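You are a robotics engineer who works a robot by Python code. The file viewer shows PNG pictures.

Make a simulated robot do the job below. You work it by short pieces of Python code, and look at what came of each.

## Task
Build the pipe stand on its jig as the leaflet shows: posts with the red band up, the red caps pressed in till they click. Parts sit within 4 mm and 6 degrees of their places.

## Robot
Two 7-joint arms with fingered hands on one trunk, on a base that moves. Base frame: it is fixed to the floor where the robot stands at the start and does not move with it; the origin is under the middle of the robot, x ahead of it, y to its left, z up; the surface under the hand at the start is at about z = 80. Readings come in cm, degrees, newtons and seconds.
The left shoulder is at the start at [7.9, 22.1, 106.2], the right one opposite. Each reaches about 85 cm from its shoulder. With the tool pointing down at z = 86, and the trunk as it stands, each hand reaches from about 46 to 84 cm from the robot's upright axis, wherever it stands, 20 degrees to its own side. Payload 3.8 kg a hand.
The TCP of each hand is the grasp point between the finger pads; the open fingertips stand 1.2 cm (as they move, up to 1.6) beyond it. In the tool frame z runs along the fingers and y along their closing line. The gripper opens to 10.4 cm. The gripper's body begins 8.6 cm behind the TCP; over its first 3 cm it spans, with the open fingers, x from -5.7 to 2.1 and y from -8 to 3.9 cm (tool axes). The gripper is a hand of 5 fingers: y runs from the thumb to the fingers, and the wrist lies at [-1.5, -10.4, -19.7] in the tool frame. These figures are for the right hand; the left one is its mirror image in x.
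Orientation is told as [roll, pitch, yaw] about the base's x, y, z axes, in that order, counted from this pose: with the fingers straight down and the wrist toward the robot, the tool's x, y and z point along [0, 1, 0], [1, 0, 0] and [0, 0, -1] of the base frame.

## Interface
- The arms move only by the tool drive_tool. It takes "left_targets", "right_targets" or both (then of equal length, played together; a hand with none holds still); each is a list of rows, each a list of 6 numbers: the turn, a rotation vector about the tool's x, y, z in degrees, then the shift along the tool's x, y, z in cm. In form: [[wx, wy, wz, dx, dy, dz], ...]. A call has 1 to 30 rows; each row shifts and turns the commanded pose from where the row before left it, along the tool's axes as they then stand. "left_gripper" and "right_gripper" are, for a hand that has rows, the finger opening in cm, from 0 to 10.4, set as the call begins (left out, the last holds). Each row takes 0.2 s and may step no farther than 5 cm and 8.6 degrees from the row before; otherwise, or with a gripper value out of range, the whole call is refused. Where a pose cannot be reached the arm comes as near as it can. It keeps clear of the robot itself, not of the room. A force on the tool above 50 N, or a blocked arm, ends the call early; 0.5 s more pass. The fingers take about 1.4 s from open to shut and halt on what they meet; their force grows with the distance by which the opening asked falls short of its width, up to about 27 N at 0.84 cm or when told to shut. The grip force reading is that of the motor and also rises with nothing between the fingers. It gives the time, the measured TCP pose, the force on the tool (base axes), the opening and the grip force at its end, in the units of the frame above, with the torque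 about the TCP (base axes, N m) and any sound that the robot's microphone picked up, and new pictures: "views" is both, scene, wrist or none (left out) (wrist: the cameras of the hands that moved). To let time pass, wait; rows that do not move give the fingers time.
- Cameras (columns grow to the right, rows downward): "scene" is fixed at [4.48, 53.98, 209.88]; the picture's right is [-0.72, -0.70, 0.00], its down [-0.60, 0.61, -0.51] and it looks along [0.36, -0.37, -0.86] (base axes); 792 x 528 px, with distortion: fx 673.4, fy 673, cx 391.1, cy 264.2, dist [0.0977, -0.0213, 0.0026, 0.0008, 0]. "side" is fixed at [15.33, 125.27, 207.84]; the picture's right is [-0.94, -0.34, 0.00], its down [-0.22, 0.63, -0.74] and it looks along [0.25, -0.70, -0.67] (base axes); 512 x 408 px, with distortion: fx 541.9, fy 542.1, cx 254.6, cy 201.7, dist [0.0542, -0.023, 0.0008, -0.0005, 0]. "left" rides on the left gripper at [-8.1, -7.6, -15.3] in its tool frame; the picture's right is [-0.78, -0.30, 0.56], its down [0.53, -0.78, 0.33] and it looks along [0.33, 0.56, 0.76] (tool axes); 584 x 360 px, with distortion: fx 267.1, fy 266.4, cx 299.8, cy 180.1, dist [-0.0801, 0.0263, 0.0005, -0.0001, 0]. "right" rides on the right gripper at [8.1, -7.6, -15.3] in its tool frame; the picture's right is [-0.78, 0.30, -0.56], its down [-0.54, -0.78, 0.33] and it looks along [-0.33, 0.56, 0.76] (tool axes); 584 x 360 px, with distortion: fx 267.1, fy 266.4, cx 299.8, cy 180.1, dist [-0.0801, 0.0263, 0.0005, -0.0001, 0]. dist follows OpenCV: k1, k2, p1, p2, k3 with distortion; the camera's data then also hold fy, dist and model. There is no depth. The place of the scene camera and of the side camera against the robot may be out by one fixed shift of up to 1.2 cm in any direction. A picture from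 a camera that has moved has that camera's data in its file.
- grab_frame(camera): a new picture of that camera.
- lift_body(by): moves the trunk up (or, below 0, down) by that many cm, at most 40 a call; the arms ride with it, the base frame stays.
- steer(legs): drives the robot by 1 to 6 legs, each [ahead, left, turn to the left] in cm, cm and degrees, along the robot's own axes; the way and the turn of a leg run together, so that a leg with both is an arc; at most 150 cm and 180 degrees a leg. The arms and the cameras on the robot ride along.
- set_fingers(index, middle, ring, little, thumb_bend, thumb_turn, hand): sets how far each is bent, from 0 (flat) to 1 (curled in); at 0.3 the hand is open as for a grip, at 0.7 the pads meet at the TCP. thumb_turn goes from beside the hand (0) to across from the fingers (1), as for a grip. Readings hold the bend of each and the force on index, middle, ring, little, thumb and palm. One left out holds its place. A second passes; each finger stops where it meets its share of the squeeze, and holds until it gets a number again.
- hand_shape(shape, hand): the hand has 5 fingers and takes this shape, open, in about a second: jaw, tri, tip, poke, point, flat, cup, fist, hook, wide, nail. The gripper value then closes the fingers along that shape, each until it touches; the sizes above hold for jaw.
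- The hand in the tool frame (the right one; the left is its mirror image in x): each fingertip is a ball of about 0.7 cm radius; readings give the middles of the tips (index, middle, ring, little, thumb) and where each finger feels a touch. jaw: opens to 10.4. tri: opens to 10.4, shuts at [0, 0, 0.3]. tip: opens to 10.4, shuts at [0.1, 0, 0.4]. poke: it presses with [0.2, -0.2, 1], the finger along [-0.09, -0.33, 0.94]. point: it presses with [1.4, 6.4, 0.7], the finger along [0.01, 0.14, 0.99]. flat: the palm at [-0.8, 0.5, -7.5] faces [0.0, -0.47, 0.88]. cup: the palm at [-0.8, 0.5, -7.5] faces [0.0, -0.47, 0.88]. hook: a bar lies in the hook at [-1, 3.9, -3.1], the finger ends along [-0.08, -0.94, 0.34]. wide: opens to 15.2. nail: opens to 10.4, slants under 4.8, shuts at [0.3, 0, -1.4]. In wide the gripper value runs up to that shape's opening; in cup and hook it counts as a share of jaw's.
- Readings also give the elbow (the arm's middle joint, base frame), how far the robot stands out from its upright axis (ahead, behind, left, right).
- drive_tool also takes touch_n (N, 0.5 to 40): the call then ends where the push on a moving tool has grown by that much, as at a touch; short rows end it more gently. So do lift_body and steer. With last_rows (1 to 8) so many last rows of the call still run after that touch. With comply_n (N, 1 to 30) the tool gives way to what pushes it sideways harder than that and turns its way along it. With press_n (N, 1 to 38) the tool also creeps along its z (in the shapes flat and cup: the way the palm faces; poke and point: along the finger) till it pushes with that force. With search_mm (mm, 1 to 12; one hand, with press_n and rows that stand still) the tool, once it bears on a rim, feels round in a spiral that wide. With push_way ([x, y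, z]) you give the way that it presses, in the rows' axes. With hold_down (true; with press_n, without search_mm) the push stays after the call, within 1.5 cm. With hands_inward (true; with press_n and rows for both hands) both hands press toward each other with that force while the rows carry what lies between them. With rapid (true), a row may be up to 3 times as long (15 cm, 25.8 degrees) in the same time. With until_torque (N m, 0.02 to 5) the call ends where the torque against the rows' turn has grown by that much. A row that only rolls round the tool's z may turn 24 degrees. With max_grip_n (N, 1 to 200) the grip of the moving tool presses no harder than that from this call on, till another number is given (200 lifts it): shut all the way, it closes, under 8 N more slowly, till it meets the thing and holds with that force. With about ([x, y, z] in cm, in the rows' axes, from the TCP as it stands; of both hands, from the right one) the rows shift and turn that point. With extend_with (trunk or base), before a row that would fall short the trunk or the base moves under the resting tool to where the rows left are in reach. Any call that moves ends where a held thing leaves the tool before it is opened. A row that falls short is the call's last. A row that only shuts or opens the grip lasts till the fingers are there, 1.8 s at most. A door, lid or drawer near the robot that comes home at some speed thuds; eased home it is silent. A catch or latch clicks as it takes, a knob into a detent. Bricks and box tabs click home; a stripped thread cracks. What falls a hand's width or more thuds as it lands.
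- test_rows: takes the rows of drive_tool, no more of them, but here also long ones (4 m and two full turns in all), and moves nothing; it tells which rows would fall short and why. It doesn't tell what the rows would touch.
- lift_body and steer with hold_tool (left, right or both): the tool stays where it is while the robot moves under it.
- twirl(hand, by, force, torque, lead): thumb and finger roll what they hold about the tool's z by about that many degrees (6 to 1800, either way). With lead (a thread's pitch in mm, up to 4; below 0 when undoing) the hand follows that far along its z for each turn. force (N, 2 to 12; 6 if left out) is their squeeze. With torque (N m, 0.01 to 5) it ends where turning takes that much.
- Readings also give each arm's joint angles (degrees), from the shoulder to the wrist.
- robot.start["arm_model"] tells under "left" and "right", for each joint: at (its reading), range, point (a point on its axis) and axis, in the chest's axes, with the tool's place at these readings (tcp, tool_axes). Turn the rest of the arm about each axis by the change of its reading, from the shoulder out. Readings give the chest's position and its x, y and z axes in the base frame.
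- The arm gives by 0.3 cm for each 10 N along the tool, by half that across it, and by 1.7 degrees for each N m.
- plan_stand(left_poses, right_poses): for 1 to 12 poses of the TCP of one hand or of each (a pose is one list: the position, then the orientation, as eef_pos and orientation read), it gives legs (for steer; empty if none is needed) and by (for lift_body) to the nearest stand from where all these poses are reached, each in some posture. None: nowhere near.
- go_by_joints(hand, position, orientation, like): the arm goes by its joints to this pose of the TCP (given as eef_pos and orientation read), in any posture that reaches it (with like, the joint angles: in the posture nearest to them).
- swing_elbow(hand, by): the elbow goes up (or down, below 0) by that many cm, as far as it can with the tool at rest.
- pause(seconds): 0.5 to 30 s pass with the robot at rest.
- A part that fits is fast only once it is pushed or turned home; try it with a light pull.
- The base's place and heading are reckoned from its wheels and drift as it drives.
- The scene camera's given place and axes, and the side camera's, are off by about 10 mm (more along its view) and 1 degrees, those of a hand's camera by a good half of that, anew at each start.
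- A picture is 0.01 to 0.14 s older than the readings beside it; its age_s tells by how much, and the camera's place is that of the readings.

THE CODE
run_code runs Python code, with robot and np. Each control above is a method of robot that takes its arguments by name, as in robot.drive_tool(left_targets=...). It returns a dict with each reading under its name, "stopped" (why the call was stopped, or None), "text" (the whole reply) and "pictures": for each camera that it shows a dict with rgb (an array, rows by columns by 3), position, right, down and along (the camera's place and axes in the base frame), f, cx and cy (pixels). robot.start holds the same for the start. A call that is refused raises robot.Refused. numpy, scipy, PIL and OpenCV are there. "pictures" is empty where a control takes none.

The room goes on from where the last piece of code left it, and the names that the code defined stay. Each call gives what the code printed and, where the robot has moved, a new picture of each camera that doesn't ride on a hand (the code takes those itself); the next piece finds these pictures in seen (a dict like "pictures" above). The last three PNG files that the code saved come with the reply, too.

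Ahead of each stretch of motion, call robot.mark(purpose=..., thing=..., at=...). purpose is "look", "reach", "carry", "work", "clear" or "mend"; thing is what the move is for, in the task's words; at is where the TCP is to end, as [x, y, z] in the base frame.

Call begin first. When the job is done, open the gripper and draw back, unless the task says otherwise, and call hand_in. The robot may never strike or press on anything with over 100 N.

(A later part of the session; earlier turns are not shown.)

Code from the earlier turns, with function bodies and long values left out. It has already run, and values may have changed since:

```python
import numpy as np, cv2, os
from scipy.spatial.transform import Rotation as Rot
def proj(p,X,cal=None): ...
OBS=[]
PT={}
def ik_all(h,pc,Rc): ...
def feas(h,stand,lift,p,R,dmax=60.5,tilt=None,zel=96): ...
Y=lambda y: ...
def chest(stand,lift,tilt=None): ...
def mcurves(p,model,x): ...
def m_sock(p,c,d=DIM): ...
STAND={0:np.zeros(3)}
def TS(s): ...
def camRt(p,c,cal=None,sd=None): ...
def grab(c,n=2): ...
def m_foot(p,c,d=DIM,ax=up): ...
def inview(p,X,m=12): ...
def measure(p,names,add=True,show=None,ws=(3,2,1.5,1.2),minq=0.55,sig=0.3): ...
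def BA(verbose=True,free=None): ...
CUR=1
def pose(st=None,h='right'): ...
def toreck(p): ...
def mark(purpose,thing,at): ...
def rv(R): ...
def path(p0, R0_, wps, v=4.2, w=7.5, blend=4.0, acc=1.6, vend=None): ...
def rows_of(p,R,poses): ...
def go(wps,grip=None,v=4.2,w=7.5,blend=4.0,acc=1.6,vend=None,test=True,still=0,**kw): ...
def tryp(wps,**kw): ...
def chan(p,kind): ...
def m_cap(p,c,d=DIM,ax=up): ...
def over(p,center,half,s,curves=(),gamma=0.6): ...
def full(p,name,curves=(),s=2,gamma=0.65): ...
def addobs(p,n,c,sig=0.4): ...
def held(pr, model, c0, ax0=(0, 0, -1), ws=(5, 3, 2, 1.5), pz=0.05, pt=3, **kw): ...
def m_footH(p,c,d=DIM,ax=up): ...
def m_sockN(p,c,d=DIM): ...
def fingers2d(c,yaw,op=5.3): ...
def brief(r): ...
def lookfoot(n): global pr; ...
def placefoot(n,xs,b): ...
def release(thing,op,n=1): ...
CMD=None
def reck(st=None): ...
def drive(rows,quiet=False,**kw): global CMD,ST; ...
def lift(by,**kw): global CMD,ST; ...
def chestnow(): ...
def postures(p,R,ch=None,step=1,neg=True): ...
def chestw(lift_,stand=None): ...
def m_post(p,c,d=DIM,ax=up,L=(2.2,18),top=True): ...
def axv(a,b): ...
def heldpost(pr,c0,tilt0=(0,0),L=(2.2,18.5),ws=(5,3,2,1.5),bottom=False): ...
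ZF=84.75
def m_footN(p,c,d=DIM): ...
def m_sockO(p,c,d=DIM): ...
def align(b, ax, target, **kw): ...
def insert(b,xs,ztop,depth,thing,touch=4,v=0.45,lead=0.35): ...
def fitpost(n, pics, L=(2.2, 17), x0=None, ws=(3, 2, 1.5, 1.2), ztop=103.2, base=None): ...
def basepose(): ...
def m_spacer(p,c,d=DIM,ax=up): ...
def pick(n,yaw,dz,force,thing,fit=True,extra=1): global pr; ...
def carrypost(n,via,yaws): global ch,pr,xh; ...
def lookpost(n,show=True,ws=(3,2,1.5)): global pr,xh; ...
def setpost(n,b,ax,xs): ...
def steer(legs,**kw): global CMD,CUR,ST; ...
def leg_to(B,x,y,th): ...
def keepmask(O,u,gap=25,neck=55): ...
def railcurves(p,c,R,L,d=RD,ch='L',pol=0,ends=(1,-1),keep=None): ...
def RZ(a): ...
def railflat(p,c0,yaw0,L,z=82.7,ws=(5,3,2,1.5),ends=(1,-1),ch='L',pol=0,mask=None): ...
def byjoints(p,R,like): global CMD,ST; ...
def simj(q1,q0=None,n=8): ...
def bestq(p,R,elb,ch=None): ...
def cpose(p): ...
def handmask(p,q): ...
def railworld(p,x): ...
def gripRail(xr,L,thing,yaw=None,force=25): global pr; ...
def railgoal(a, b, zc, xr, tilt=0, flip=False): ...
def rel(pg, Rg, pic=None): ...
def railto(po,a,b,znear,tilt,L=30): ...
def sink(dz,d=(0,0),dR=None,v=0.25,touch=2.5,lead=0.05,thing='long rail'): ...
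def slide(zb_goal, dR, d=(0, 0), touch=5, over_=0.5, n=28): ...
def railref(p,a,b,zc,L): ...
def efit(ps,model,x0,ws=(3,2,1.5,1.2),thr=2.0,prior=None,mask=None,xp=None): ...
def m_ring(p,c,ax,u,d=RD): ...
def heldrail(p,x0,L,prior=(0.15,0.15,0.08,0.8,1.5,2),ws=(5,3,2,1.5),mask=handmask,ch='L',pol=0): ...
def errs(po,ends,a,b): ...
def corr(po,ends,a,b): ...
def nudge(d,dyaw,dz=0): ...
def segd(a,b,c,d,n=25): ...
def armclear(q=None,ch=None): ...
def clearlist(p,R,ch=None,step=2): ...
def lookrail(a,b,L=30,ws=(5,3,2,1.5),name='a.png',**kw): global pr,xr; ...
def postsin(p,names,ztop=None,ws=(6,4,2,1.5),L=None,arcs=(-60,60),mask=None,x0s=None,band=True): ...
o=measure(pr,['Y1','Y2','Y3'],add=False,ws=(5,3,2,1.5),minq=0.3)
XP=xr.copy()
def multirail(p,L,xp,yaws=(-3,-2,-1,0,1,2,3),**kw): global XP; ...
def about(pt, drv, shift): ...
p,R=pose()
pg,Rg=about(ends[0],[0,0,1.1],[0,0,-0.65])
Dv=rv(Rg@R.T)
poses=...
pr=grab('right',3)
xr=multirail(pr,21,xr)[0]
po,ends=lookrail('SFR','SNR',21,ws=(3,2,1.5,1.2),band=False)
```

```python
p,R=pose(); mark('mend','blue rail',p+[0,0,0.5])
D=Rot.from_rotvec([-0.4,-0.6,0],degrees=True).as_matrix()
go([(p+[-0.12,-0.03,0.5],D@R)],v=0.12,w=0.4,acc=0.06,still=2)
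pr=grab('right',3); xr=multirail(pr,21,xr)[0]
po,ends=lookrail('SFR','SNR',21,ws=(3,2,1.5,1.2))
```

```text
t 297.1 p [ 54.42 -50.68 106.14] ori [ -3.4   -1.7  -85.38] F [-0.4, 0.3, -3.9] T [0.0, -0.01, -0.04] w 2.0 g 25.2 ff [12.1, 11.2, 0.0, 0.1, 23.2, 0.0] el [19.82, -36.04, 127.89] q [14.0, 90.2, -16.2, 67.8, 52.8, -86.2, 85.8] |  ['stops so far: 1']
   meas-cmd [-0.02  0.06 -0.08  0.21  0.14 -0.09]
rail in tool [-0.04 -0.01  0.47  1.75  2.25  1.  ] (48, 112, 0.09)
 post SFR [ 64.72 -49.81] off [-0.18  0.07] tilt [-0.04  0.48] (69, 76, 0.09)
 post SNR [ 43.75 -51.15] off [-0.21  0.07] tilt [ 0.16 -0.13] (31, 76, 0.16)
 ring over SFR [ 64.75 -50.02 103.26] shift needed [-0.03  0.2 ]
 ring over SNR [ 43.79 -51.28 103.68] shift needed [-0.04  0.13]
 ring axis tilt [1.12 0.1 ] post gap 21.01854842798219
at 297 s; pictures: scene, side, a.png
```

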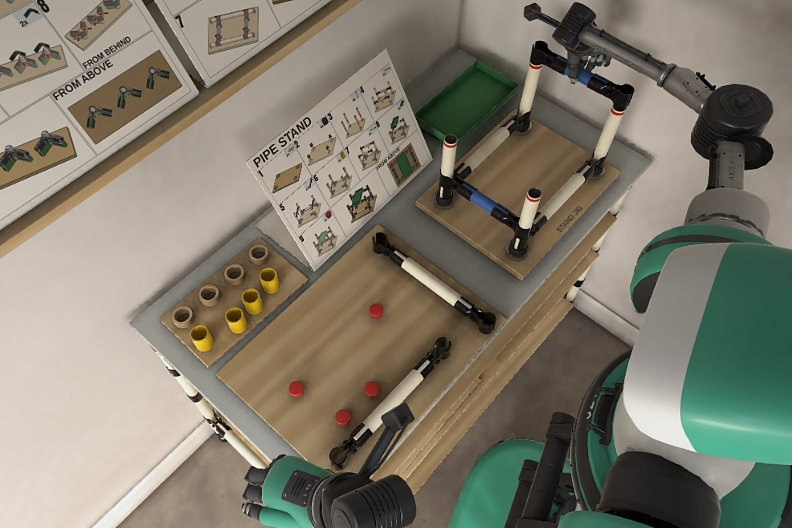

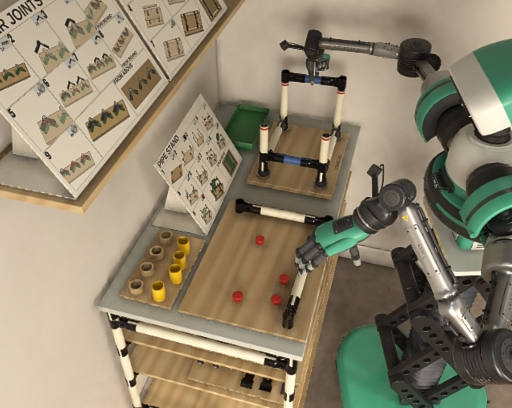

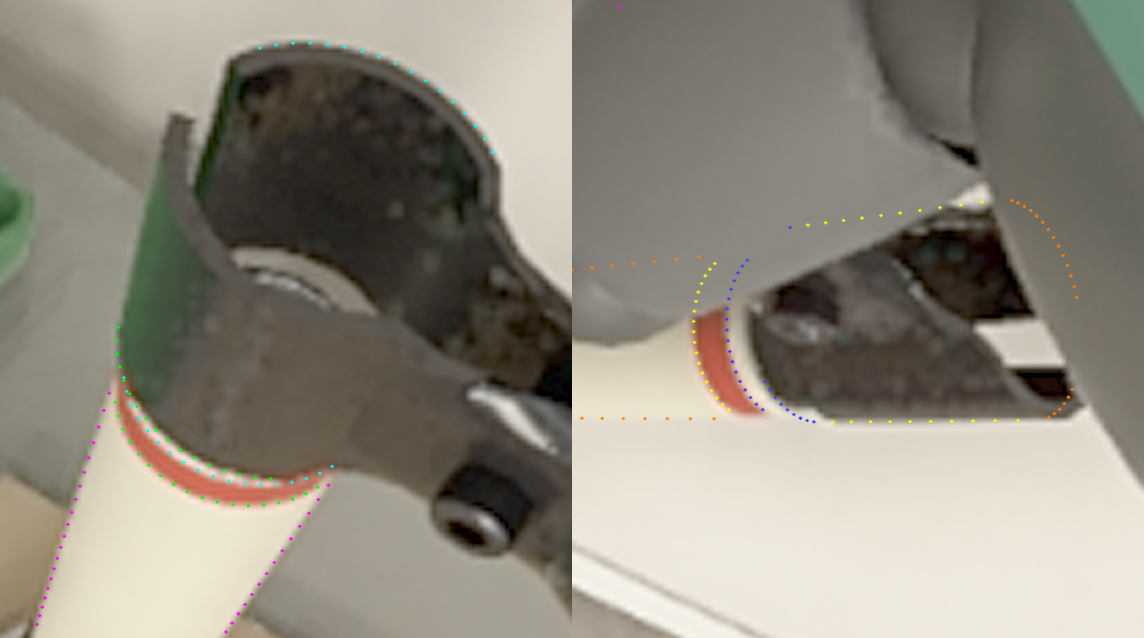

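```python
p,R=pose(); mark('carry','blue rail',np.r_[p[:2],91.1])
poses=[(p+[-0.02,-0.02,-z],R) for z in np.arange(0.12,1.45,0.12)]
drive(rows_of(p,R,poses),touch_n=2.5); print(p[2]-pose()[0][2])
pr=grab('right',3); xr=multirail(pr,21,[-0.08,0,0.22,1.7,2.2,0])[0]
po,ends=lookrail('SFR','SNR',21,ws=(3,2,1.5,1.2),band=False)
```

```text
t 299.9 p [ 54.37 -50.79 104.67] ori [ -3.4   -1.7  -85.38] F [0.0, 0.5, -3.9] T [-0.03, -0.01, 0.01] w 2.0 g 25.1 ff [11.9, 11.3, 0.0, 0.1, 23.2, 0.0] el [20.01, -35.89, 127.14] q [13.3, 89.3, -16.8, 67.5, 52.3, -85.0, 86.7] |  ['stops so far: 1']
   meas-cmd [-0.05 -0.02 -0.11  0.21  0.14 -0.09]
1.4699999999999989
rail in tool [-0.05 -0.02  0.21  1.54  1.23  0.86] (65, 120, 0.11)
 post SFR [ 64.84 -49.84] off [-0.06  0.05] tilt [ 0.02 -0.03] (34, 40, 0.09)
 post SNR [ 43.88 -51.05] off [-0.07  0.16] tilt [ 0.06 -0.14] (16, 40, 0.1)
 ring over SFR [ 64.81 -49.84 101.98] shift needed [0.03 0.  ]
 ring over SNR [ 43.87 -51.14 102.75] shift needed [0.02 0.09]
 ring axis tilt [2.07 0.32] post gap 20.991784397566143
at 300 s; pictures: scene, side, a.png
```

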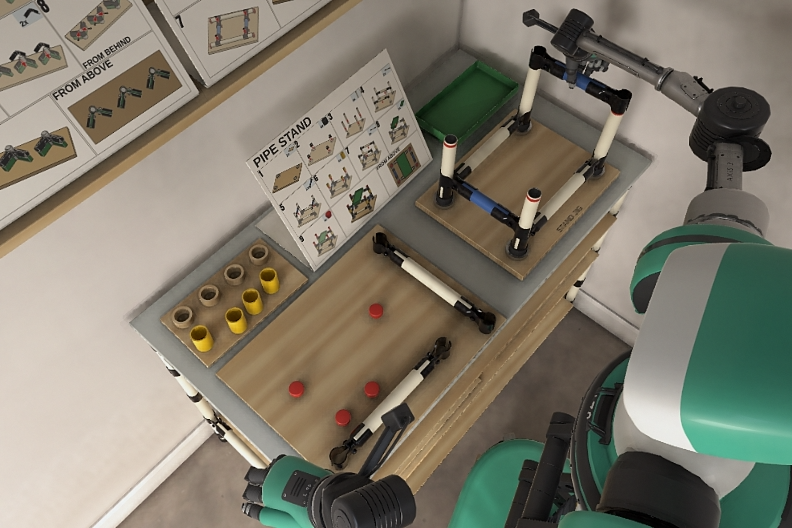

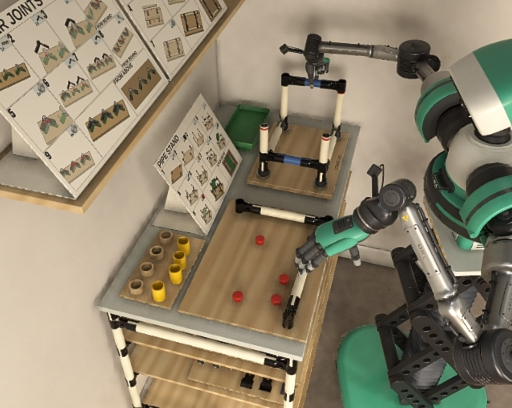

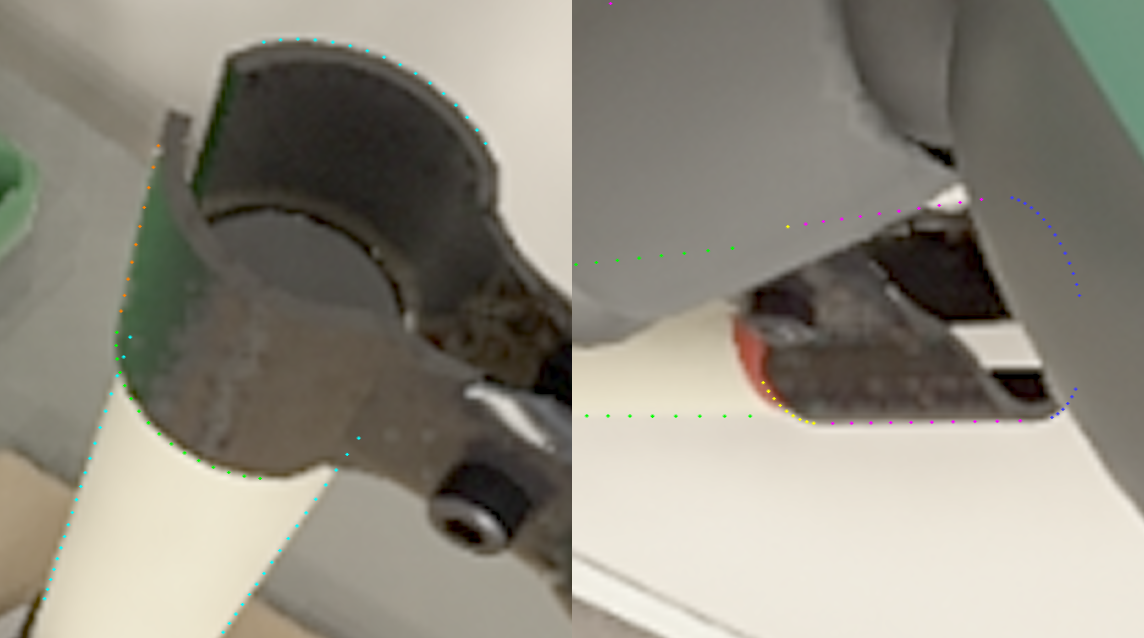

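```python
slide(ZF+4.1,[0.25,-1.85,0],(0.05,0.05))
pr=grab('right',2); full(pr,'a.png'); print(armclear())
```

```text
t 306.3 p [ 54.36 -50.77  91.01] ori [ -1.3   -1.9  -85.58] F [-0.2, 0.5, -3.5] T [-0.02, -0.02, -0.04] w 1.98 g 25.2 ff [9.8, 9.1, 0.0, 0.0, 19.3, 0.0] el [20.95, -34.34, 119.82] q [14.0, 75.2, -23.0, 58.8, 41.9, -73.0, 92.8] | stopped in row 28 (right hand): the force on the tool changed by as much as was asked; the ['stops so far: 1']
underside now 88.70208878684153
[16.36 10.24 15.33  8.83]
at 306 s; pictures: scene, side, a.png
```

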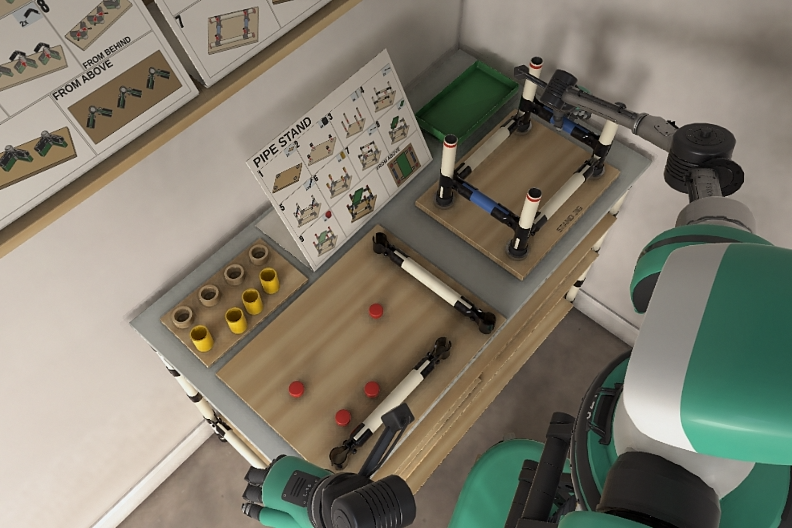

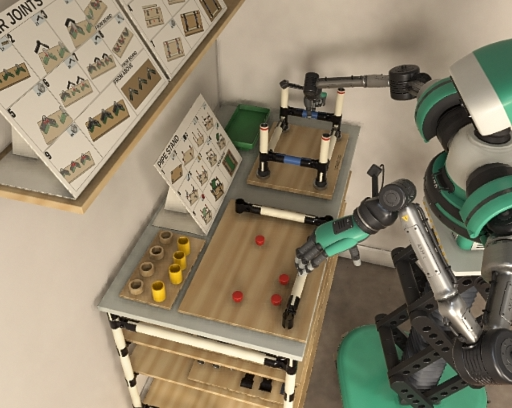

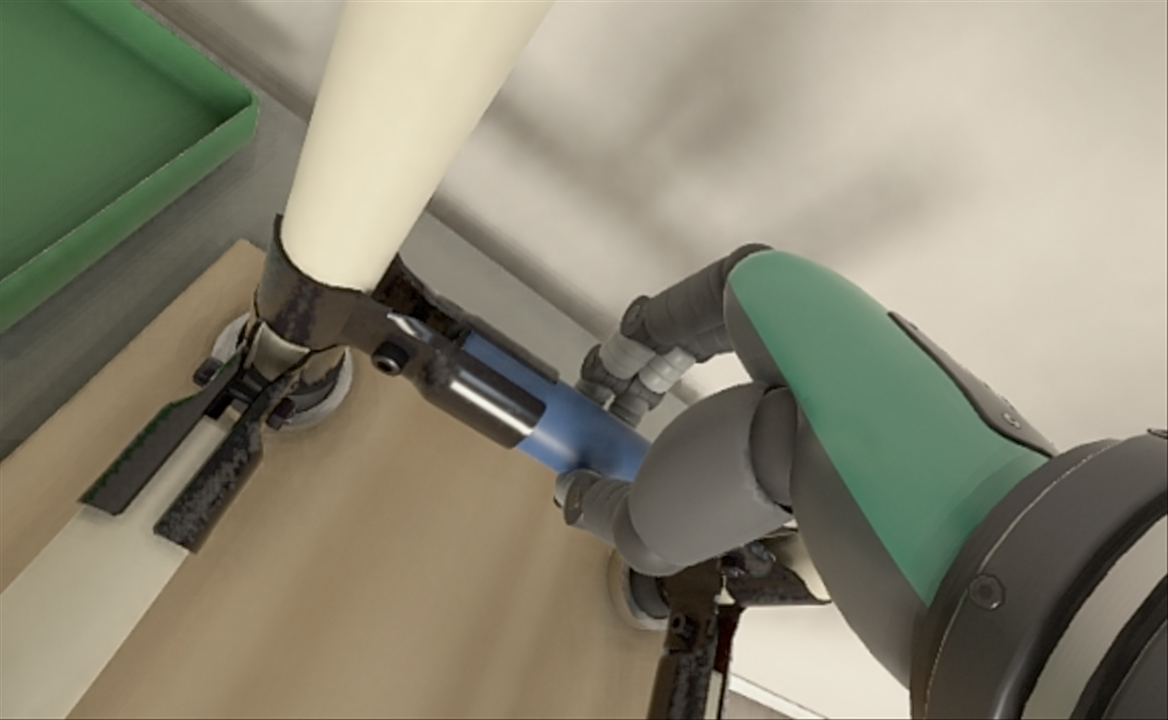

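```python
p=release('blue rail',4.6,2)
for n,v in o.items(): pass
PTY={'Y1':(73.3,41.4),'Y2':(71.6,34.05),'Y3':(72.7,28.95),'Y4':(74.1,23.25)}
def yawsok(st,l,ps,yaws,dmax=60.5):
    return [y for y in yaws if all(feas('right',st,l,q,Y(y),dmax=dmax) is not None for q in ps)]
import time; t0=time.time()
for st in [(-2.5,9.8,21.3),(-2.5,9.8,32),(-2.5,9.8,42),(-2.5,9.8,50),(-2.5,13,42)]:
    for l in (0,5,10,15):
        s=''
        for n,v in PTY.items(): s+=' %s%s'%(n,yawsok(st,l,[np.r_[v,85.4]],(0,20,40)))
        for n in ('SFL','SFR','SNL','SNR'): s+=' %s%s'%(n,yawsok(st,l,[np.r_[PT[n][:2],z] for z in (97.5,110)],(-60,-30,0,30)))
        print(st,l,s.replace(', ',','))
print(time.time()-t0)
```

```text
(-2.5, 9.8, 21.3) 0  Y1[] Y2[] Y3[20,40] Y4[0,20,40] SFL[-60,-30,0,30] SFR[] SNL[30] SNR[-60,-30,0,30]
(-2.5, 9.8, 21.3) 5  Y1[] Y2[] Y3[] Y4[20] SFL[-60,-30,0,30] SFR[-60,-30] SNL[30] SNR[-60,-30,0,30]
(-2.5, 9.8, 21.3) 10  Y1[] Y2[] Y3[] Y4[] SFL[-60,-30,0,30] SFR[-60,-30] SNL[30] SNR[-60,-30,0,30]
(-2.5, 9.8, 21.3) 15  Y1[] Y2[] Y3[] Y4[] SFL[-60,-30,0,30] SFR[-60,-30] SNL[-60,0,30] SNR[-60,-30,0,30]
(-2.5, 9.8, 32) 0  Y1[] Y2[0,20,40] Y3[0,20,40] Y4[0,20,40] SFL[-60,-30,0,30] SFR[] SNL[30] SNR[-60,-30,0]
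(-2.5, 9.8, 32) 5  Y1[] Y2[20,40] Y3[0,20,40] Y4[0,20,40] SFL[-60,-30,0,30] SFR[-60,-30] SNL[30] SNR[-60,-30,0,30]
(-2.5, 9.8, 32) 10  Y1[] Y2[] Y3[20] Y4[0,20,40] SFL[-60,-30,0,30] SFR[-60,-30] SNL[30] SNR[-60,-30,0,30]
(-2.5, 9.8, 32) 15  Y1[] Y2[] Y3[] Y4[] SFL[-60,-30,0,30] SFR[-60,-30] SNL[30] SNR[-60,-30,0,30]
(-2.5, 9.8, 42) 0  Y1[20,40] Y2[0,20,40] Y3[0,20,40] Y4[0,20,40] SFL[-60,-30,0,30] SFR[] SNL[0,30] SNR[-60,-30,0]
(-2.5, 9.8, 42) 5  Y1[] Y2[0,20,40] Y3[0,20,40] Y4[0,20,40] SFL[-60,-30,0,30] SFR[-60] SNL[30] SNR[-60,-30,0]
(-2.5, 9.8, 42) 10  Y1[] Y2[0,20,40] Y3[0,20,40] Y4[0,20,40] SFL[-60,-30,0,30] SFR[-60,-30] SNL[30] SNR[-60,-30,0,30]
(-2.5, 9.8, 42) 15  Y1[] Y2[] Y3[0,20,40] Y4[0,20,40] SFL[-60,-30,0,30] SFR[-60,-30] SNL[30] SNR[-60,-30,0,30]
(-2.5, 9.8, 50) 0  Y1[0,20,40] Y2[0,20,40] Y3[0,20,40] Y4[0,20,40] SFL[-60,-30,0,30] SFR[] SNL[0,30] SNR[-60,-30]
(-2.5, 9.8, 50) 5  Y1[0,20,40] Y2[0,20,40] Y3[0,20,40] Y4[0,20,40] SFL[-60,-30,0,30] SFR[] SNL[0,30] SNR[-60,-30,0]
(-2.5, 9.8, 50) 10  Y1[] Y2[0,20,40] Y3[0,20,40] Y4[0,20,40] SFL[-60,-30,0,30] SFR[-60,-30] SNL[30] SNR[-60,-30,0]
(-2.5, 9.8, 50) 15  Y1[] Y2[0,20,40] Y3[0,20,40] Y4[0,20,40] SFL[-60,-30,0,30] SFR[-60,-30] SNL[30] SNR[-60,-30,0,30]
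(-2.5, 13, 42) 0  Y1[0,20,40] Y2[0,20,40] Y3[0,20,40] Y4[0,20,40] SFL[-60,-30,0,30] SFR[] SNL[0,30] SNR[-60,-30]
(-2.5, 13, 42) 5  Y1[20,40] Y2[0,20,40] Y3[0,20,40] Y4[0,20,40] SFL[-60,-30,0,30] SFR[] SNL[0,30] SNR[-60,-30,0]
(-2.5, 13, 42) 10  Y1[] Y2[0,20,40] Y3[0,20,40] Y4[0,20,40] SFL[-60,-30,0,30] SFR[] SNL[0,30] SNR[-60,-30,0]
(-2.5, 13, 42) 15  Y1[] Y2[0,20,40] Y3[0,20,40] Y4[0,20,40] SFL[-60,-30,0,30] SFR[-60] SNL[0,30] SNR[-60,-30,0]
2.187002420425415
at 309 s; pictures: scene, side
```

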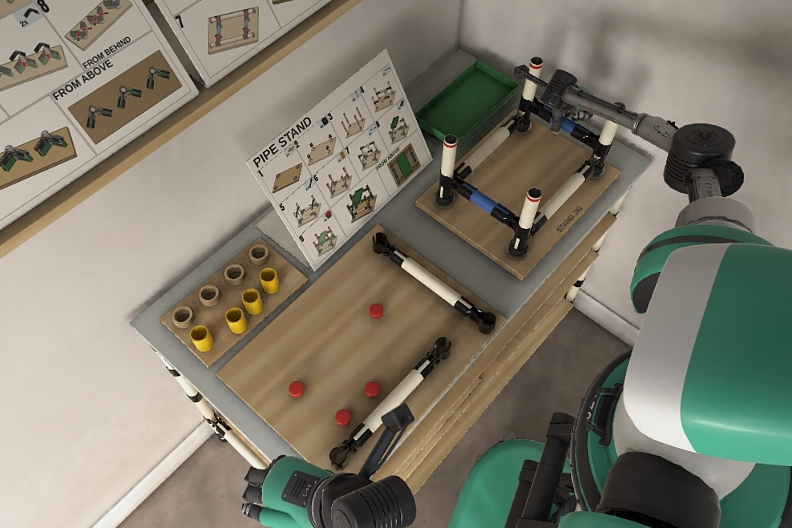

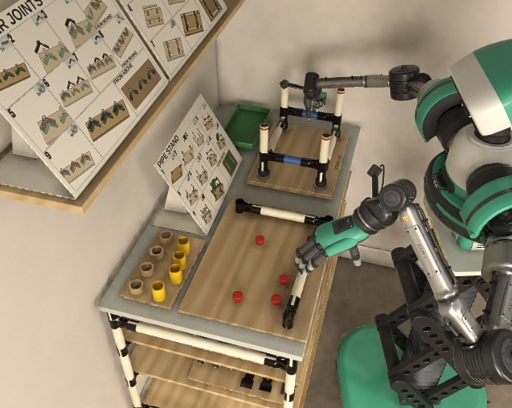

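```python
def dist(st,l,p,R):
    Rc,tc=chest(st,l); r=ik_all('right',Rc.T@(np.array(p)-tc),Rc.T@R); return 99 if r is None else r[3]
for st in [(-2.5,9.8,42),(-2.5,9.8,46),(-2.5,9.8,50)]:
    for l in (5,8,11,14):
        print(st,l,' '.join('%s %.1f'%(n,dist(st,l,np.r_[v,85.4],Y(22))) for n,v in PTY.items()),'|',' '.join('%s %.1f/%.1f'%(n,dist(st,l,np.r_[PT[n][:2],97.5],Y(y)),dist(st,l,np.r_[PT[n][:2],111],Y(y))) for n,y in (('SFL',0),('SFR',-30),('SNL',30),('SNR',-20))))
print(robot.start['arm_model']['right'].keys() if isinstance(robot.start['arm_model']['right'],dict) else '')
am=robot.start['arm_model']['right']
try: print([j['range'] for j in am['joints']])
except Exception as e: print(am)
st=(-2.5,9.8,46)
for l in (9,20):
  for n,y in (('SNL',30),('SNL',60),('SNR',-20),('SNR',10)):
    for z in (110,97.5):
        print(l,n,y,z); clearlist(np.r_[PT[n][:2],z],Y(y),chest(st,l),step=3)
```

```text
9.8/53.0
(-2.5, 9.8, 42) 8 Y1 99.0 Y2 57.0 Y3 55.3 Y4 54.0 | SFL 40.8/43.6 SFR 57.9/60.0 SNL 30.4/34.1 SNR 49.2/51.6
(-2.5, 9.8, 42) 11 Y1 99.0 Y2 58.6 Y3 56.9 Y4 55.6 | SFL 41.1/42.9 SFR 57.9/59.2 SNL 30.2/32.7 SNR 48.8/50.4
(-2.5, 9.8, 42) 14 Y1 99.0 Y2 60.3 Y3 58.6 Y4 57.3 | SFL 41.7/42.5 SFR 58.1/58.6 SNL 30.4/31.5 SNR 48.7/49.3
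(-2.5, 9.8, 46) 5 Y1 59.8 Y2 54.1 Y3 52.5 Y4 51.3 | SFL 40.7/44.6 SFR 58.7/61.4 SNL 31.6/36.5 SNR 50.9/54.0
(-2.5, 9.8, 46) 8 Y1 61.2 Y2 55.6 Y3 53.9 Y4 52.7 | SFL 40.6/43.5 SFR 58.4/60.4 SNL 31.0/34.7 SNR 50.2/52.5
(-2.5, 9.8, 46) 11 Y1 99.0 Y2 57.2 Y3 55.5 Y4 54.3 | SFL 40.9/42.7 SFR 58.2/59.5 SNL 30.7/33.1 SNR 49.7/51.2
(-2.5, 9.8, 46) 14 Y1 99.0 Y2 58.9 Y3 57.2 Y4 56.0 | SFL 41.3/42.1 SFR 58.3/58.9 SNL 30.8/31.9 SNR 49.5/50.1
(-2.5, 9.8, 50) 5 Y1 58.4 Y2 52.8 Y3 51.2 Y4 50.2 | SFL 40.9/44.7 SFR 59.3/62.0 SNL 32.5/37.2 SNR 52.0/55.1
(-2.5, 9.8, 50) 8 Y1 59.8 Y2 54.2 Y3 52.6 Y4 51.5 | SFL 40.7/43.5 SFR 58.9/60.9 SNL 31.8/35.4 SNR 51.2/53.5
(-2.5, 9.8, 50) 11 Y1 61.3 Y2 55.8 Y3 54.2 Y4 53.1 | SFL 40.8/42.6 SFR 58.7/60.0 SNL 31.4/33.8 SNR 50.7/52.2
(-2.5, 9.8, 50) 14 Y1 99.0 Y2 57.5 Y3 55.9 Y4 54.8 | SFL 41.2/42.0 SFR 58.7/59.3 SNL 31.4/32.4 SNR 50.4/51.0
dict_keys(['at', 'range', 'point', 'axis', 'slides', 'tcp', 'tool_axes'])
{'at': [89.84, 39.74, -43.03, 122.88, 60.97, -115.17, 60.48], 'range': [[-66.0, 170.0], [-23.0, 147.0], [-147.0, 147.0], [2.0, 144.0], [-164.0, 164.0], [-115.0, 115.0], [-172.0, 172.0]], 'point': [[3.96, -15.21, 0.02], [3.96, -22.11, 0.02], [10.7, -27.72, 0.0], [27.71, -39.23, 2.12], [29.81, -31.71, 9.73], [28.71, -14.14, 23.43], [32.98, -14.15, 19.97]], 'axis': [[0.0, -1.0, 0.0], [-0.0025, 0.0, -1.0], [0.7689, -0.6393, -0.002], [-0.4656, -0.5621, 0.6835], [-0.0495, 0.7877, 0.6141], [0.5466, -0.4932, 0.6767], [0.7776, -0.0008, -0.6288]], 'slides': [False, False, False, False, False, False, False], 'tcp': [43.63, -12.66, 6.83], 'tool_axes': [[0.001, 1.0, -0.0001], [0.9701, -0.001, 0.2426], [0.2426, -0.0003, -0.9701]]}
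9 SNL 30 110
 d 33.7
    [-62  21 119 126 107 -95 -15] [  9 -29 108] clear 21.0
    [ -46   29  119  126   98 -110  -12] [ 15 -28 103] clear 18.1
9 SNL 30 97.5
 d 30.9
    [-65   6  96 132  99 -74 -28] [  2 -26 108] clear 10.1
    [-48   9  99 132  90 -89 -26] [  5 -24 101] clear 10.1
    [ -31   12  102  132   81 -105  -28] [ 11 -21  95] clear 10.1
    [ 112   30   85  132  -77 -111 -143] [ 45   3 122] clear 10.1
9 SNL 60 110
 d 38.5
    [ -63   29  116  115  118 -103  -41] [ 12 -30 109] clear 20.2
9 SNL 60 97.5
 d 36.0
    [-61  16  96 120 109 -90 -55] [  7 -28 107] clear 10.1
    [ -44   18   98  120   99 -104  -51] [ 11 -26 100] clear 10.1
    [ 118   34   85  120  -93 -113 -167] [ 45   0 124] clear 10.1
9 SNR -20 110
 d 51.8
    [-64  33 125  79  71 -92 -14] [ 14 -31 111] clear 21.0
    [ -53   40  131   79   56 -102  -19] [ 18 -30 108] clear 16.6
    [ -41   48  136   79   40 -110  -26] [ 23 -29 106] clear 11.3
    [  31   77  116   79  -24 -115  -63] [ 38 -22 112] clear -0.1
    [  87   78   75   79  -42 -109  -73] [ 40 -20 116] clear 3.6
9 SNR -20 97.5
 d 50.0
    [-64  21 103  84  79 -71 -14] [  9 -29 109] clear 10.1
    [-51  24 110  84  66 -82 -17] [ 12 -28 104] clear 10.1
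    [-38  30 117  84  53 -91 -23] [ 16 -27 100] clear 10.1
    [ -25   36  123   84   38 -100  -31] [ 21 -25  98] clear 10.1
    [ -11   43  127   84   22 -105  -41] [ 27 -23  98] clear 6.3
    [   3   51  129   84    5 -108  -53] [ 32 -21 100] clear 1.0
    [  21   59  127   84  -13 -107  -65] [ 37 -19 103] clear -3.2
    [  44   66  119   84  -30 -103  -76] [ 40 -18 108] clear -3.6
    [ 77  71 101  84 -45 -96 -85] [ 42 -17 113] clear 1.1
    [116  71  77  84 -59 -87 -92] [ 42 -17 119] clear 6.7
9 SNR 10 110
 d 56.9
    [ -65   43  134   59   76 -104  -48] [ 19 -31 112] clear 17.6
    [ -56   50  143   59   59 -112  -52] [ 22 -30 111] clear 13.8
9 SNR 10 97.5
 d 55.2
    [ 103   83   84   66  -55 -105 -108] [ 38 -22 116] clear 4.2
    [-57  32 112  66  84 -89 -52] [ 15 -30 107] clear 10.1
    [-45  36 121  66  68 -98 -54] [ 18 -29 104] clear 10.1
    [ -34   42  129   66   52 -106  -59] [ 22 -28 103] clear 10.1
    [ -24   49  136   66   34 -112  -66] [ 26 -26 102] clear 7.6
    [  27   76  140   66  -31 -113  -99] [ 37 -22 111] clear -0.5
    [  76   83  106   66  -50 -107 -106] [ 38 -22 115] clear 2.8
20 SNL 30 110
 d 30.3
    [-65  13  96 133  93 -79 -20] [  4 -30 117] clear 21.0
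    [-48  15  97 133  84 -95 -20] [  8 -27 110] clear 21.0
    [ -30   17   97  133   74 -110  -23] [ 13 -23 105] clear 18.1
    [ 112   22   84  133  -79 -103 -138] [ 41   3 138] clear 21.0
20 SNL 30 97.5
 d 32.1
    [-66   7  74 129  81 -62 -29] [  1 -28 116] clear 10.1
    [-49   3  78 129  73 -77 -33] [  2 -23 109] clear 10.1
    [-32   0  84 129  64 -91 -39] [  6 -18 103] clear 10.1
    [ -16   -1   90  129   54 -104  -47] [ 11 -12 100] clear 10.1
    [  79   23  111  129  -46 -112 -135] [ 42   4 121] clear 10.1
    [  96   29  110  129  -58 -100 -145] [ 43   1 129] clear 10.1
    [ 115   34  106  129  -67  -86 -152] [ 42  -2 136] clear 10.1
20 SNL 60 110
 d 35.6
    [-61  22  95 121 104 -93 -47] [  8 -31 116] clear 21.0
    [ -43   24   95  121   94 -107  -45] [ 12 -28 110] clear 19.4
    [ 117   27   85  121  -95 -107 -160] [ 41   0 139] clear 21.0
20 SNL 60 97.5
 d 37.1
    [-61  15  76 118  95 -78 -60] [  5 -29 114] clear 10.1
    [-45  12  80 118  84 -93 -60] [  7 -25 108] clear 10.1
    [ -29   10   85  118   73 -107  -63] [ 11 -20 103] clear 10.1
    [  93   32  108  118  -73 -108 -165] [ 43   0 128] clear 10.1
    [ 111   37  106  118  -84  -94 -168] [ 43  -4 135] clear 10.1
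20 SNR -20 110
 d 48.5
    [-62  24 106  89  69 -79 -10] [  9 -31 117] clear 21.0
    [-48  29 112  89  56 -89 -15] [ 13 -30 113] clear 21.0
    [-34  34 117  89  42 -98 -23] [ 18 -28 110] clear 16.7
    [ -20   41  120   89   26 -105  -33] [ 24 -25 109] clear 10.7
    [  -4   48  122   89    9 -108  -45] [ 29 -23 110] clear 5.6
    [  14   55  120   89   -8 -109  -58] [ 34 -21 113] clear 3.3
    [  36   60  113   89  -25 -105  -69] [ 38 -19 117] clear 5.5
    [ 64  64 101  89 -41 -99 -80] [ 40 -18 123] clear 10.5
    [ 95  65  85  89 -55 -90 -88] [ 41 -17 129] clear 16.5
20 SNR -20 97.5
 d 49.6
    [  98   69  103   85  -55  -73 -100] [ 40 -19 128] clear 10.1
    [-59  19  90  85  68 -61 -13] [  7 -30 114] clear 10.1
    [-45  20  99  85  57 -72 -19] [ 10 -27 110] clear 10.1
    [-32  23 106  85  45 -81 -27] [ 14 -25 107] clear 10.1
    [-19  27 113  85  32 -88 -36] [ 19 -22 105] clear 10.1
    [ -5  33 119  85  18 -93 -46] [ 25 -20 105] clear 8.6
    [  8  40 124  85   3 -95 -57] [ 30 -18 107] clear 4.0
    [ 23  47 127  85 -11 -94 -69] [ 34 -17 110] clear 2.0
    [ 39  55 127  85 -26 -90 -80] [ 38 -16 115] clear 3.9
    [ 59  62 122  85 -39 -84 -90] [ 40 -17 121] clear 8.4
    [ 87  68 110  85 -51 -76 -98] [ 40 -18 126] clear 10.1
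20 SNR 10 110
 d 53.7
    [-63  32 110  72  84 -88 -46] [ 12 -32 118] clear 21.0
    [-51  37 118  72  68 -98 -48] [ 16 -31 115] clear 21.0
    [ -38   42  124   72   52 -106  -53] [ 20 -29 113] clear 16.3
    [ -25   49  129   72   35 -113  -61] [ 25 -28 113] clear 11.6
    [  63   76  105   72  -43 -110 -102] [ 38 -22 125] clear 12.7
    [ 109   76   75   72  -60 -102 -109] [ 38 -22 130] clear 17.5
20 SNR 10 97.5
 d 54.7
    [  64   77  127   68  -55  -92 -114] [ 37 -23 124] clear 10.1
    [ 118   81   89   68  -70  -84 -119] [ 37 -24 129] clear 10.1
    [-56  27  96  68  83 -75 -55] [ 12 -31 114] clear 10.1
    [-44  29 105  68  68 -85 -57] [ 14 -29 111] clear 10.1
    [-32  33 114  68  53 -93 -62] [ 18 -27 109] clear 10.1
    [ -20   38  122   68   37 -100  -68] [ 22 -25 108] clear 10.1
    [  -9   44  129   68   20 -104  -77] [ 27 -23 109] clear 7.5
    [   3   51  135   68    2 -106  -86] [ 31 -22 111] clear 4.6
    [  15   59  139   68  -16 -105  -96] [ 34 -22 114] clear 4.3
    [  31   67  140   68  -33 -101 -105] [ 36 -22 118] clear 6.6
    [  53   75  133   68  -49  -95 -112] [ 37 -22 123] clear 10.1
at 309 s; pictures: none, as the robot has not moved
```

```python
p,R=pose()
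mark('clear','blue rail',np.r_[p[:2],107])
go([(np.r_[p[:2],107],None)],v=4,acc=1.3,vend=3)
wps=[([57,-38,110.5],Y(-62)),([72.5,-0.5,108],Y(-7))]
mark('reach','yellow spacer',[70,39,97])
go(wps,grip=5.2,acc=2.5,blend=8)
print(basepose())
```

```text
t 310.4 p [ 54.3  -50.94 106.96] ori [ -1.3   -1.9  -85.58] F [0.0, -0.3, -0.2] T [0.02, -0.04, -0.01] w 4.7 g 0.2 ff [0.1, 0.1, 0.0, 0.0, 0.0, 0.0] el [19.28, -36.25, 130.44] q [9.2, 97.0, -19.1, 69.9, 61.1, -80.9, 90.1] |  ['stops so far: 1']
   meas-cmd [-0.06 -0.17 -0.11  0.    0.    0.  ]
t 313.8 p [ 72.51  -0.54 107.99] ori [-0.    0.1  -6.88] F [0.2, 0.1, -0.6] T [0.0, 0.0, 0.0] w 5.16 g 0.0 ff [0.0, 0.0, 0.0, 0.0, 0.1, 0.1] el [34.2, -16.17, 117.99] q [63.6, 34.6, -34.8, 64.9, 28.0, -81.1, 36.7] |  ['stops so far: 1']
   meas-cmd [-0.05 -0.21 -0.12  0.01  0.1   0.12]
[-2.51  9.73 21.32]
at 314 s; pictures: scene, side
```

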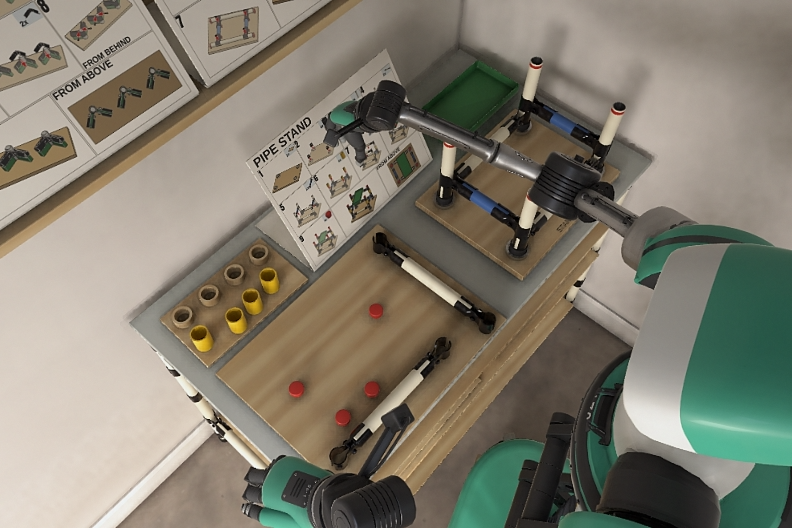

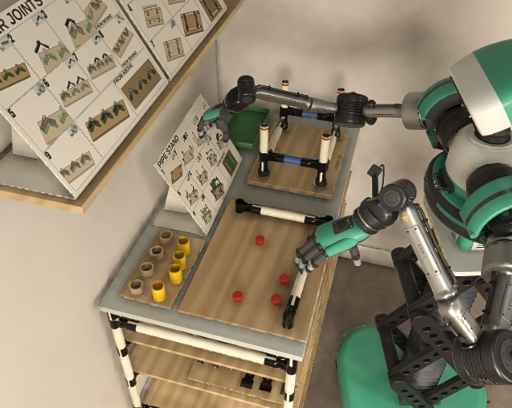

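```python
steer([[0,0,28]])
lift(-12)
pr=grab('right',3)
o=measure(pr,['Y1','Y2','Y3','Y4','C1','C2','C3','C4'],add=False,show='a.png',ws=(10,8,5,3,2,1.5),minq=0.4)
full(pr,'b.png')
```

```text
t 315.7 p [ 69.12  34.83 107.9 ] ori [ 0.    0.1  20.42] F [0.2, 0.3, -0.1] T [-0.01, -0.03, 0.03] w 5.16 g 0.1 ff [0.1, 0.0, 0.0, 0.1, 0.1, 0.0] el [42.23, 3.53, 117.88] q [63.5, 34.7, -34.8, 64.9, 27.9, -81.1, 36.8] |  ['stops so far: 1']
base [-2.53  9.74 48.32]
t 317.7 p [69.22 34.97 96.28] ori [ 0.    0.   20.32] F [-0.6, 0.4, -0.1] T [-0.01, -0.05, 0.0] w 5.16 g 0.0 ff [0.0, 0.1, 0.0, 0.0, 0.1, 0.1] el [42.42, 5.61, 101.16] q [59.2, 29.5, -16.5, 76.1, 16.2, -89.4, 30.4] |  ['stops so far: 1']
chest [-1.56, 11.09, 115.56] [-22.9, 22.7]
  right Y1 [73.94 40.24] d [ 0.44 -1.16] (79, 88, 0.12) 
  right Y2 [72.09 32.84] d [ 0.32 -1.16] (87, 88, 0.1) 
  right Y3 [71.2  29.68] d [-1.69  0.77] (14, 88, 0.45) BAD
  right Y4 [74.41 21.91] d [ 0.13 -1.24] (40, 88, 0.29)
at 318 s; pictures: scene, side, a.png, b.png
```

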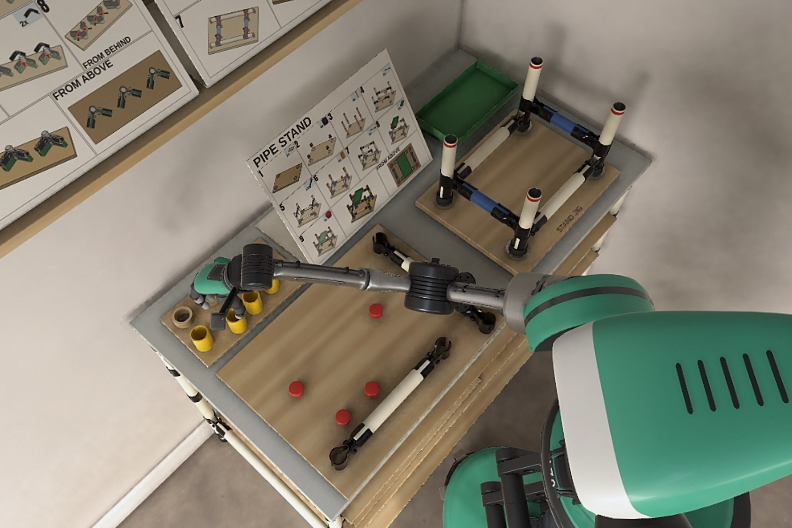

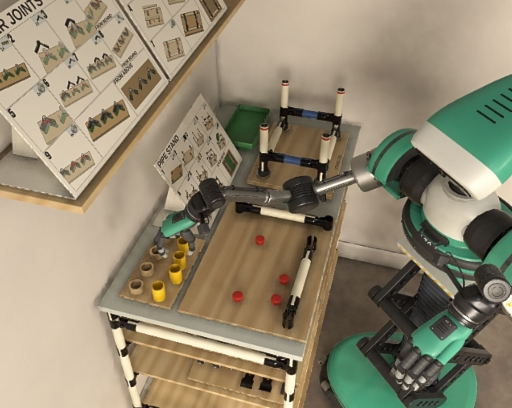

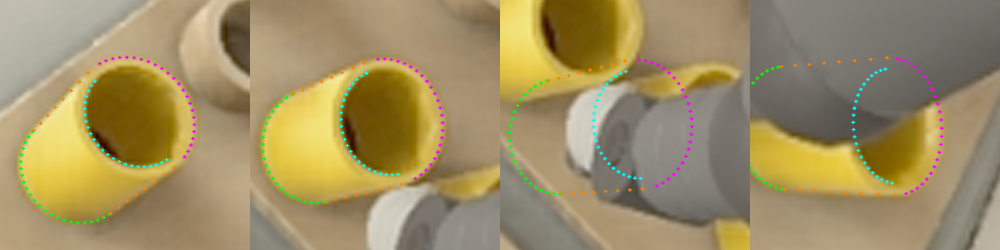

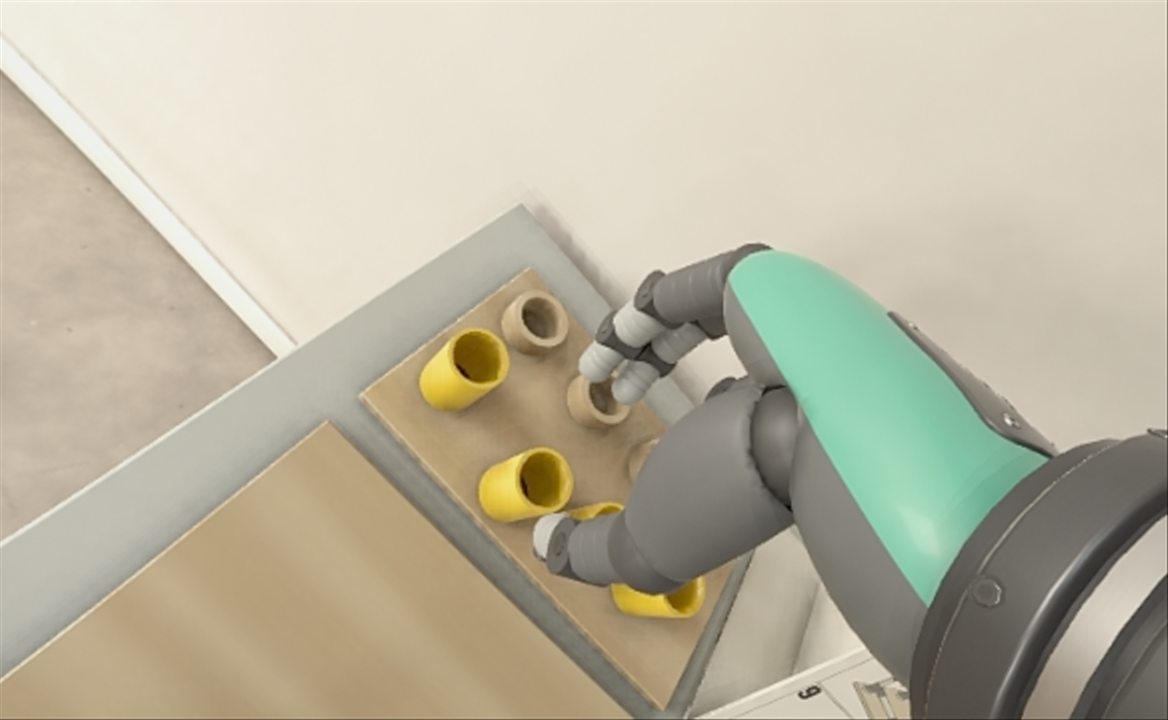

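```python
for n,c in o.items(): OBS.append((pr,n,proj(pr,c),0.3))
BA(False); print(basepose(),STAND[CUR]); o=measure(pr,['Y1','Y2','Y4'],add=False); print({k:PT[k] for k in PT if k[0] in 'YS'})
tgt=o['Y1']+[0,0,-0.35]
print(tryp([(tgt+[0,0,4],Y(22)),(tgt,Y(22))]))
```

```text
[-2.46  9.61 49.34] [ 0.18 -0.32  2.04]
  right Y1 [73.47 41.46] d [-0.    0.05] (81, 88, 0.19) 
  right Y2 [71.76 34.01] d [ 0.   -0.01] (86, 88, 0.2) 
  right Y4 [74.28 23.09] d [ 0.01 -0.05] (39, 88, 0.23) BAD
{'SFL': array([ 63.02, -19.92,  83.01]), 'SFR': array([ 64.92, -49.88,  83.01]), 'SNL': array([ 42.07, -21.26,  83.01]), 'Y1': array([73.48, 41.41, 85.81]), 'Y2': array([71.76, 34.02, 85.81]), 'Y3': array([72.88, 28.91, 85.81]), 'Y4': array([74.27, 23.14, 85.81]), 'SNR': array([ 43.97, -51.22,  83.02])}
6 every row is in reach
every row is in reach
right fingertips at the last pose, as now bent (base frame): [[77.4, 41.1, 84.8], [78.0, 39.4, 84.8], [74.8, 36.5, 90.8], [75.1, 35.4, 91.4], [71.4, 37.9, 84.9]]
at 318 s; pictures: scene, side
```

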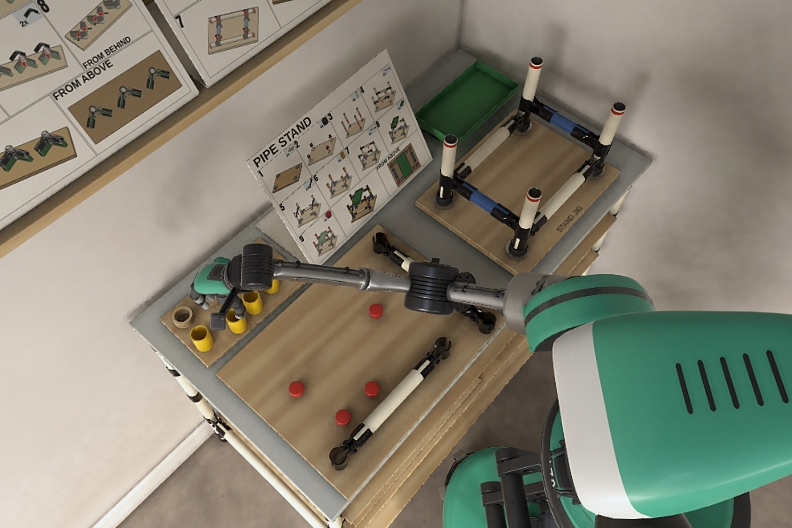

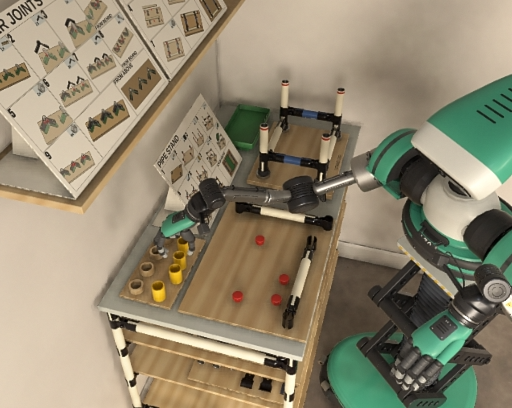

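```python
mark('reach','yellow spacer',tgt)
go([(tgt+[0,0,4],Y(22))],v=3.5,acc=1.4,vend=1.0)
pr=grab('right',2)
c0=pick('Y1',22,-0.45,14,'yellow spacer'); print(c0)
full(pr,'a.png')
```

```text
t 319.2 p [73.46 41.3  89.13] ori [ 0.    0.1  21.84] F [0.3, 0.9, 0.8] T [-0.04, 0.04, -0.02] w 5.16 g 0.1 ff [0.0, 0.0, 0.1, 0.0, 0.1, 0.1] el [41.54, 11.77, 104.34] q [70.1, 20.5, -20.9, 43.4, 12.3, -69.0, 27.3] |  ['stops so far: 1']
   meas-cmd [-0.02 -0.16 -0.33 -0.03  0.09 -0.16]
  right Y1 [73.44 41.51] d [-0.03  0.09] (83, 88, 0.1) 
t 320.3 p [73.38 41.5  85.32] ori [ 0.    0.2  22.34] F [-0.5, 0.3, 0.3] T [0.01, 0.02, -0.01] w 5.16 g 0.0 ff [0.0, 0.0, 0.1, 0.0, 0.0, 0.1] el [40.87, 11.99, 103.68] q [68.5, 19.3, -21.1, 39.4, 11.7, -63.6, 27.5] |  ['stops so far: 1']
   meas-cmd [-0.09 -0.17 -0.36 -0.1   0.28  0.18]
t 322.2 p [73.26 41.59 85.46] ori [ 0.    0.2  22.34] F [0.6, 0.4, -0.2] T [-0.03, -0.02, 0.02] w 2.74 g 14.2 ff [6.3, 6.8, 0.1, 0.1, 12.7, 0.0] el [41.01, 11.8, 103.73] q [68.5, 19.3, -21.1, 39.4, 11.6, -63.7, 27.6] |  ['stops so far: 1']
   meas-cmd [-0.21 -0.08 -0.22 -0.1   0.28  0.18]
[[0.94, 1.91, 0.41], [-0.86, 2.15, 0.37], [-2.45, -0.67, -6.24], [-3.61, -0.73, -6.65], [0.0, -2.33, 0.28]]
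[-0.14  0.14 -0.35]
at 322 s; pictures: scene, side, a.png
```

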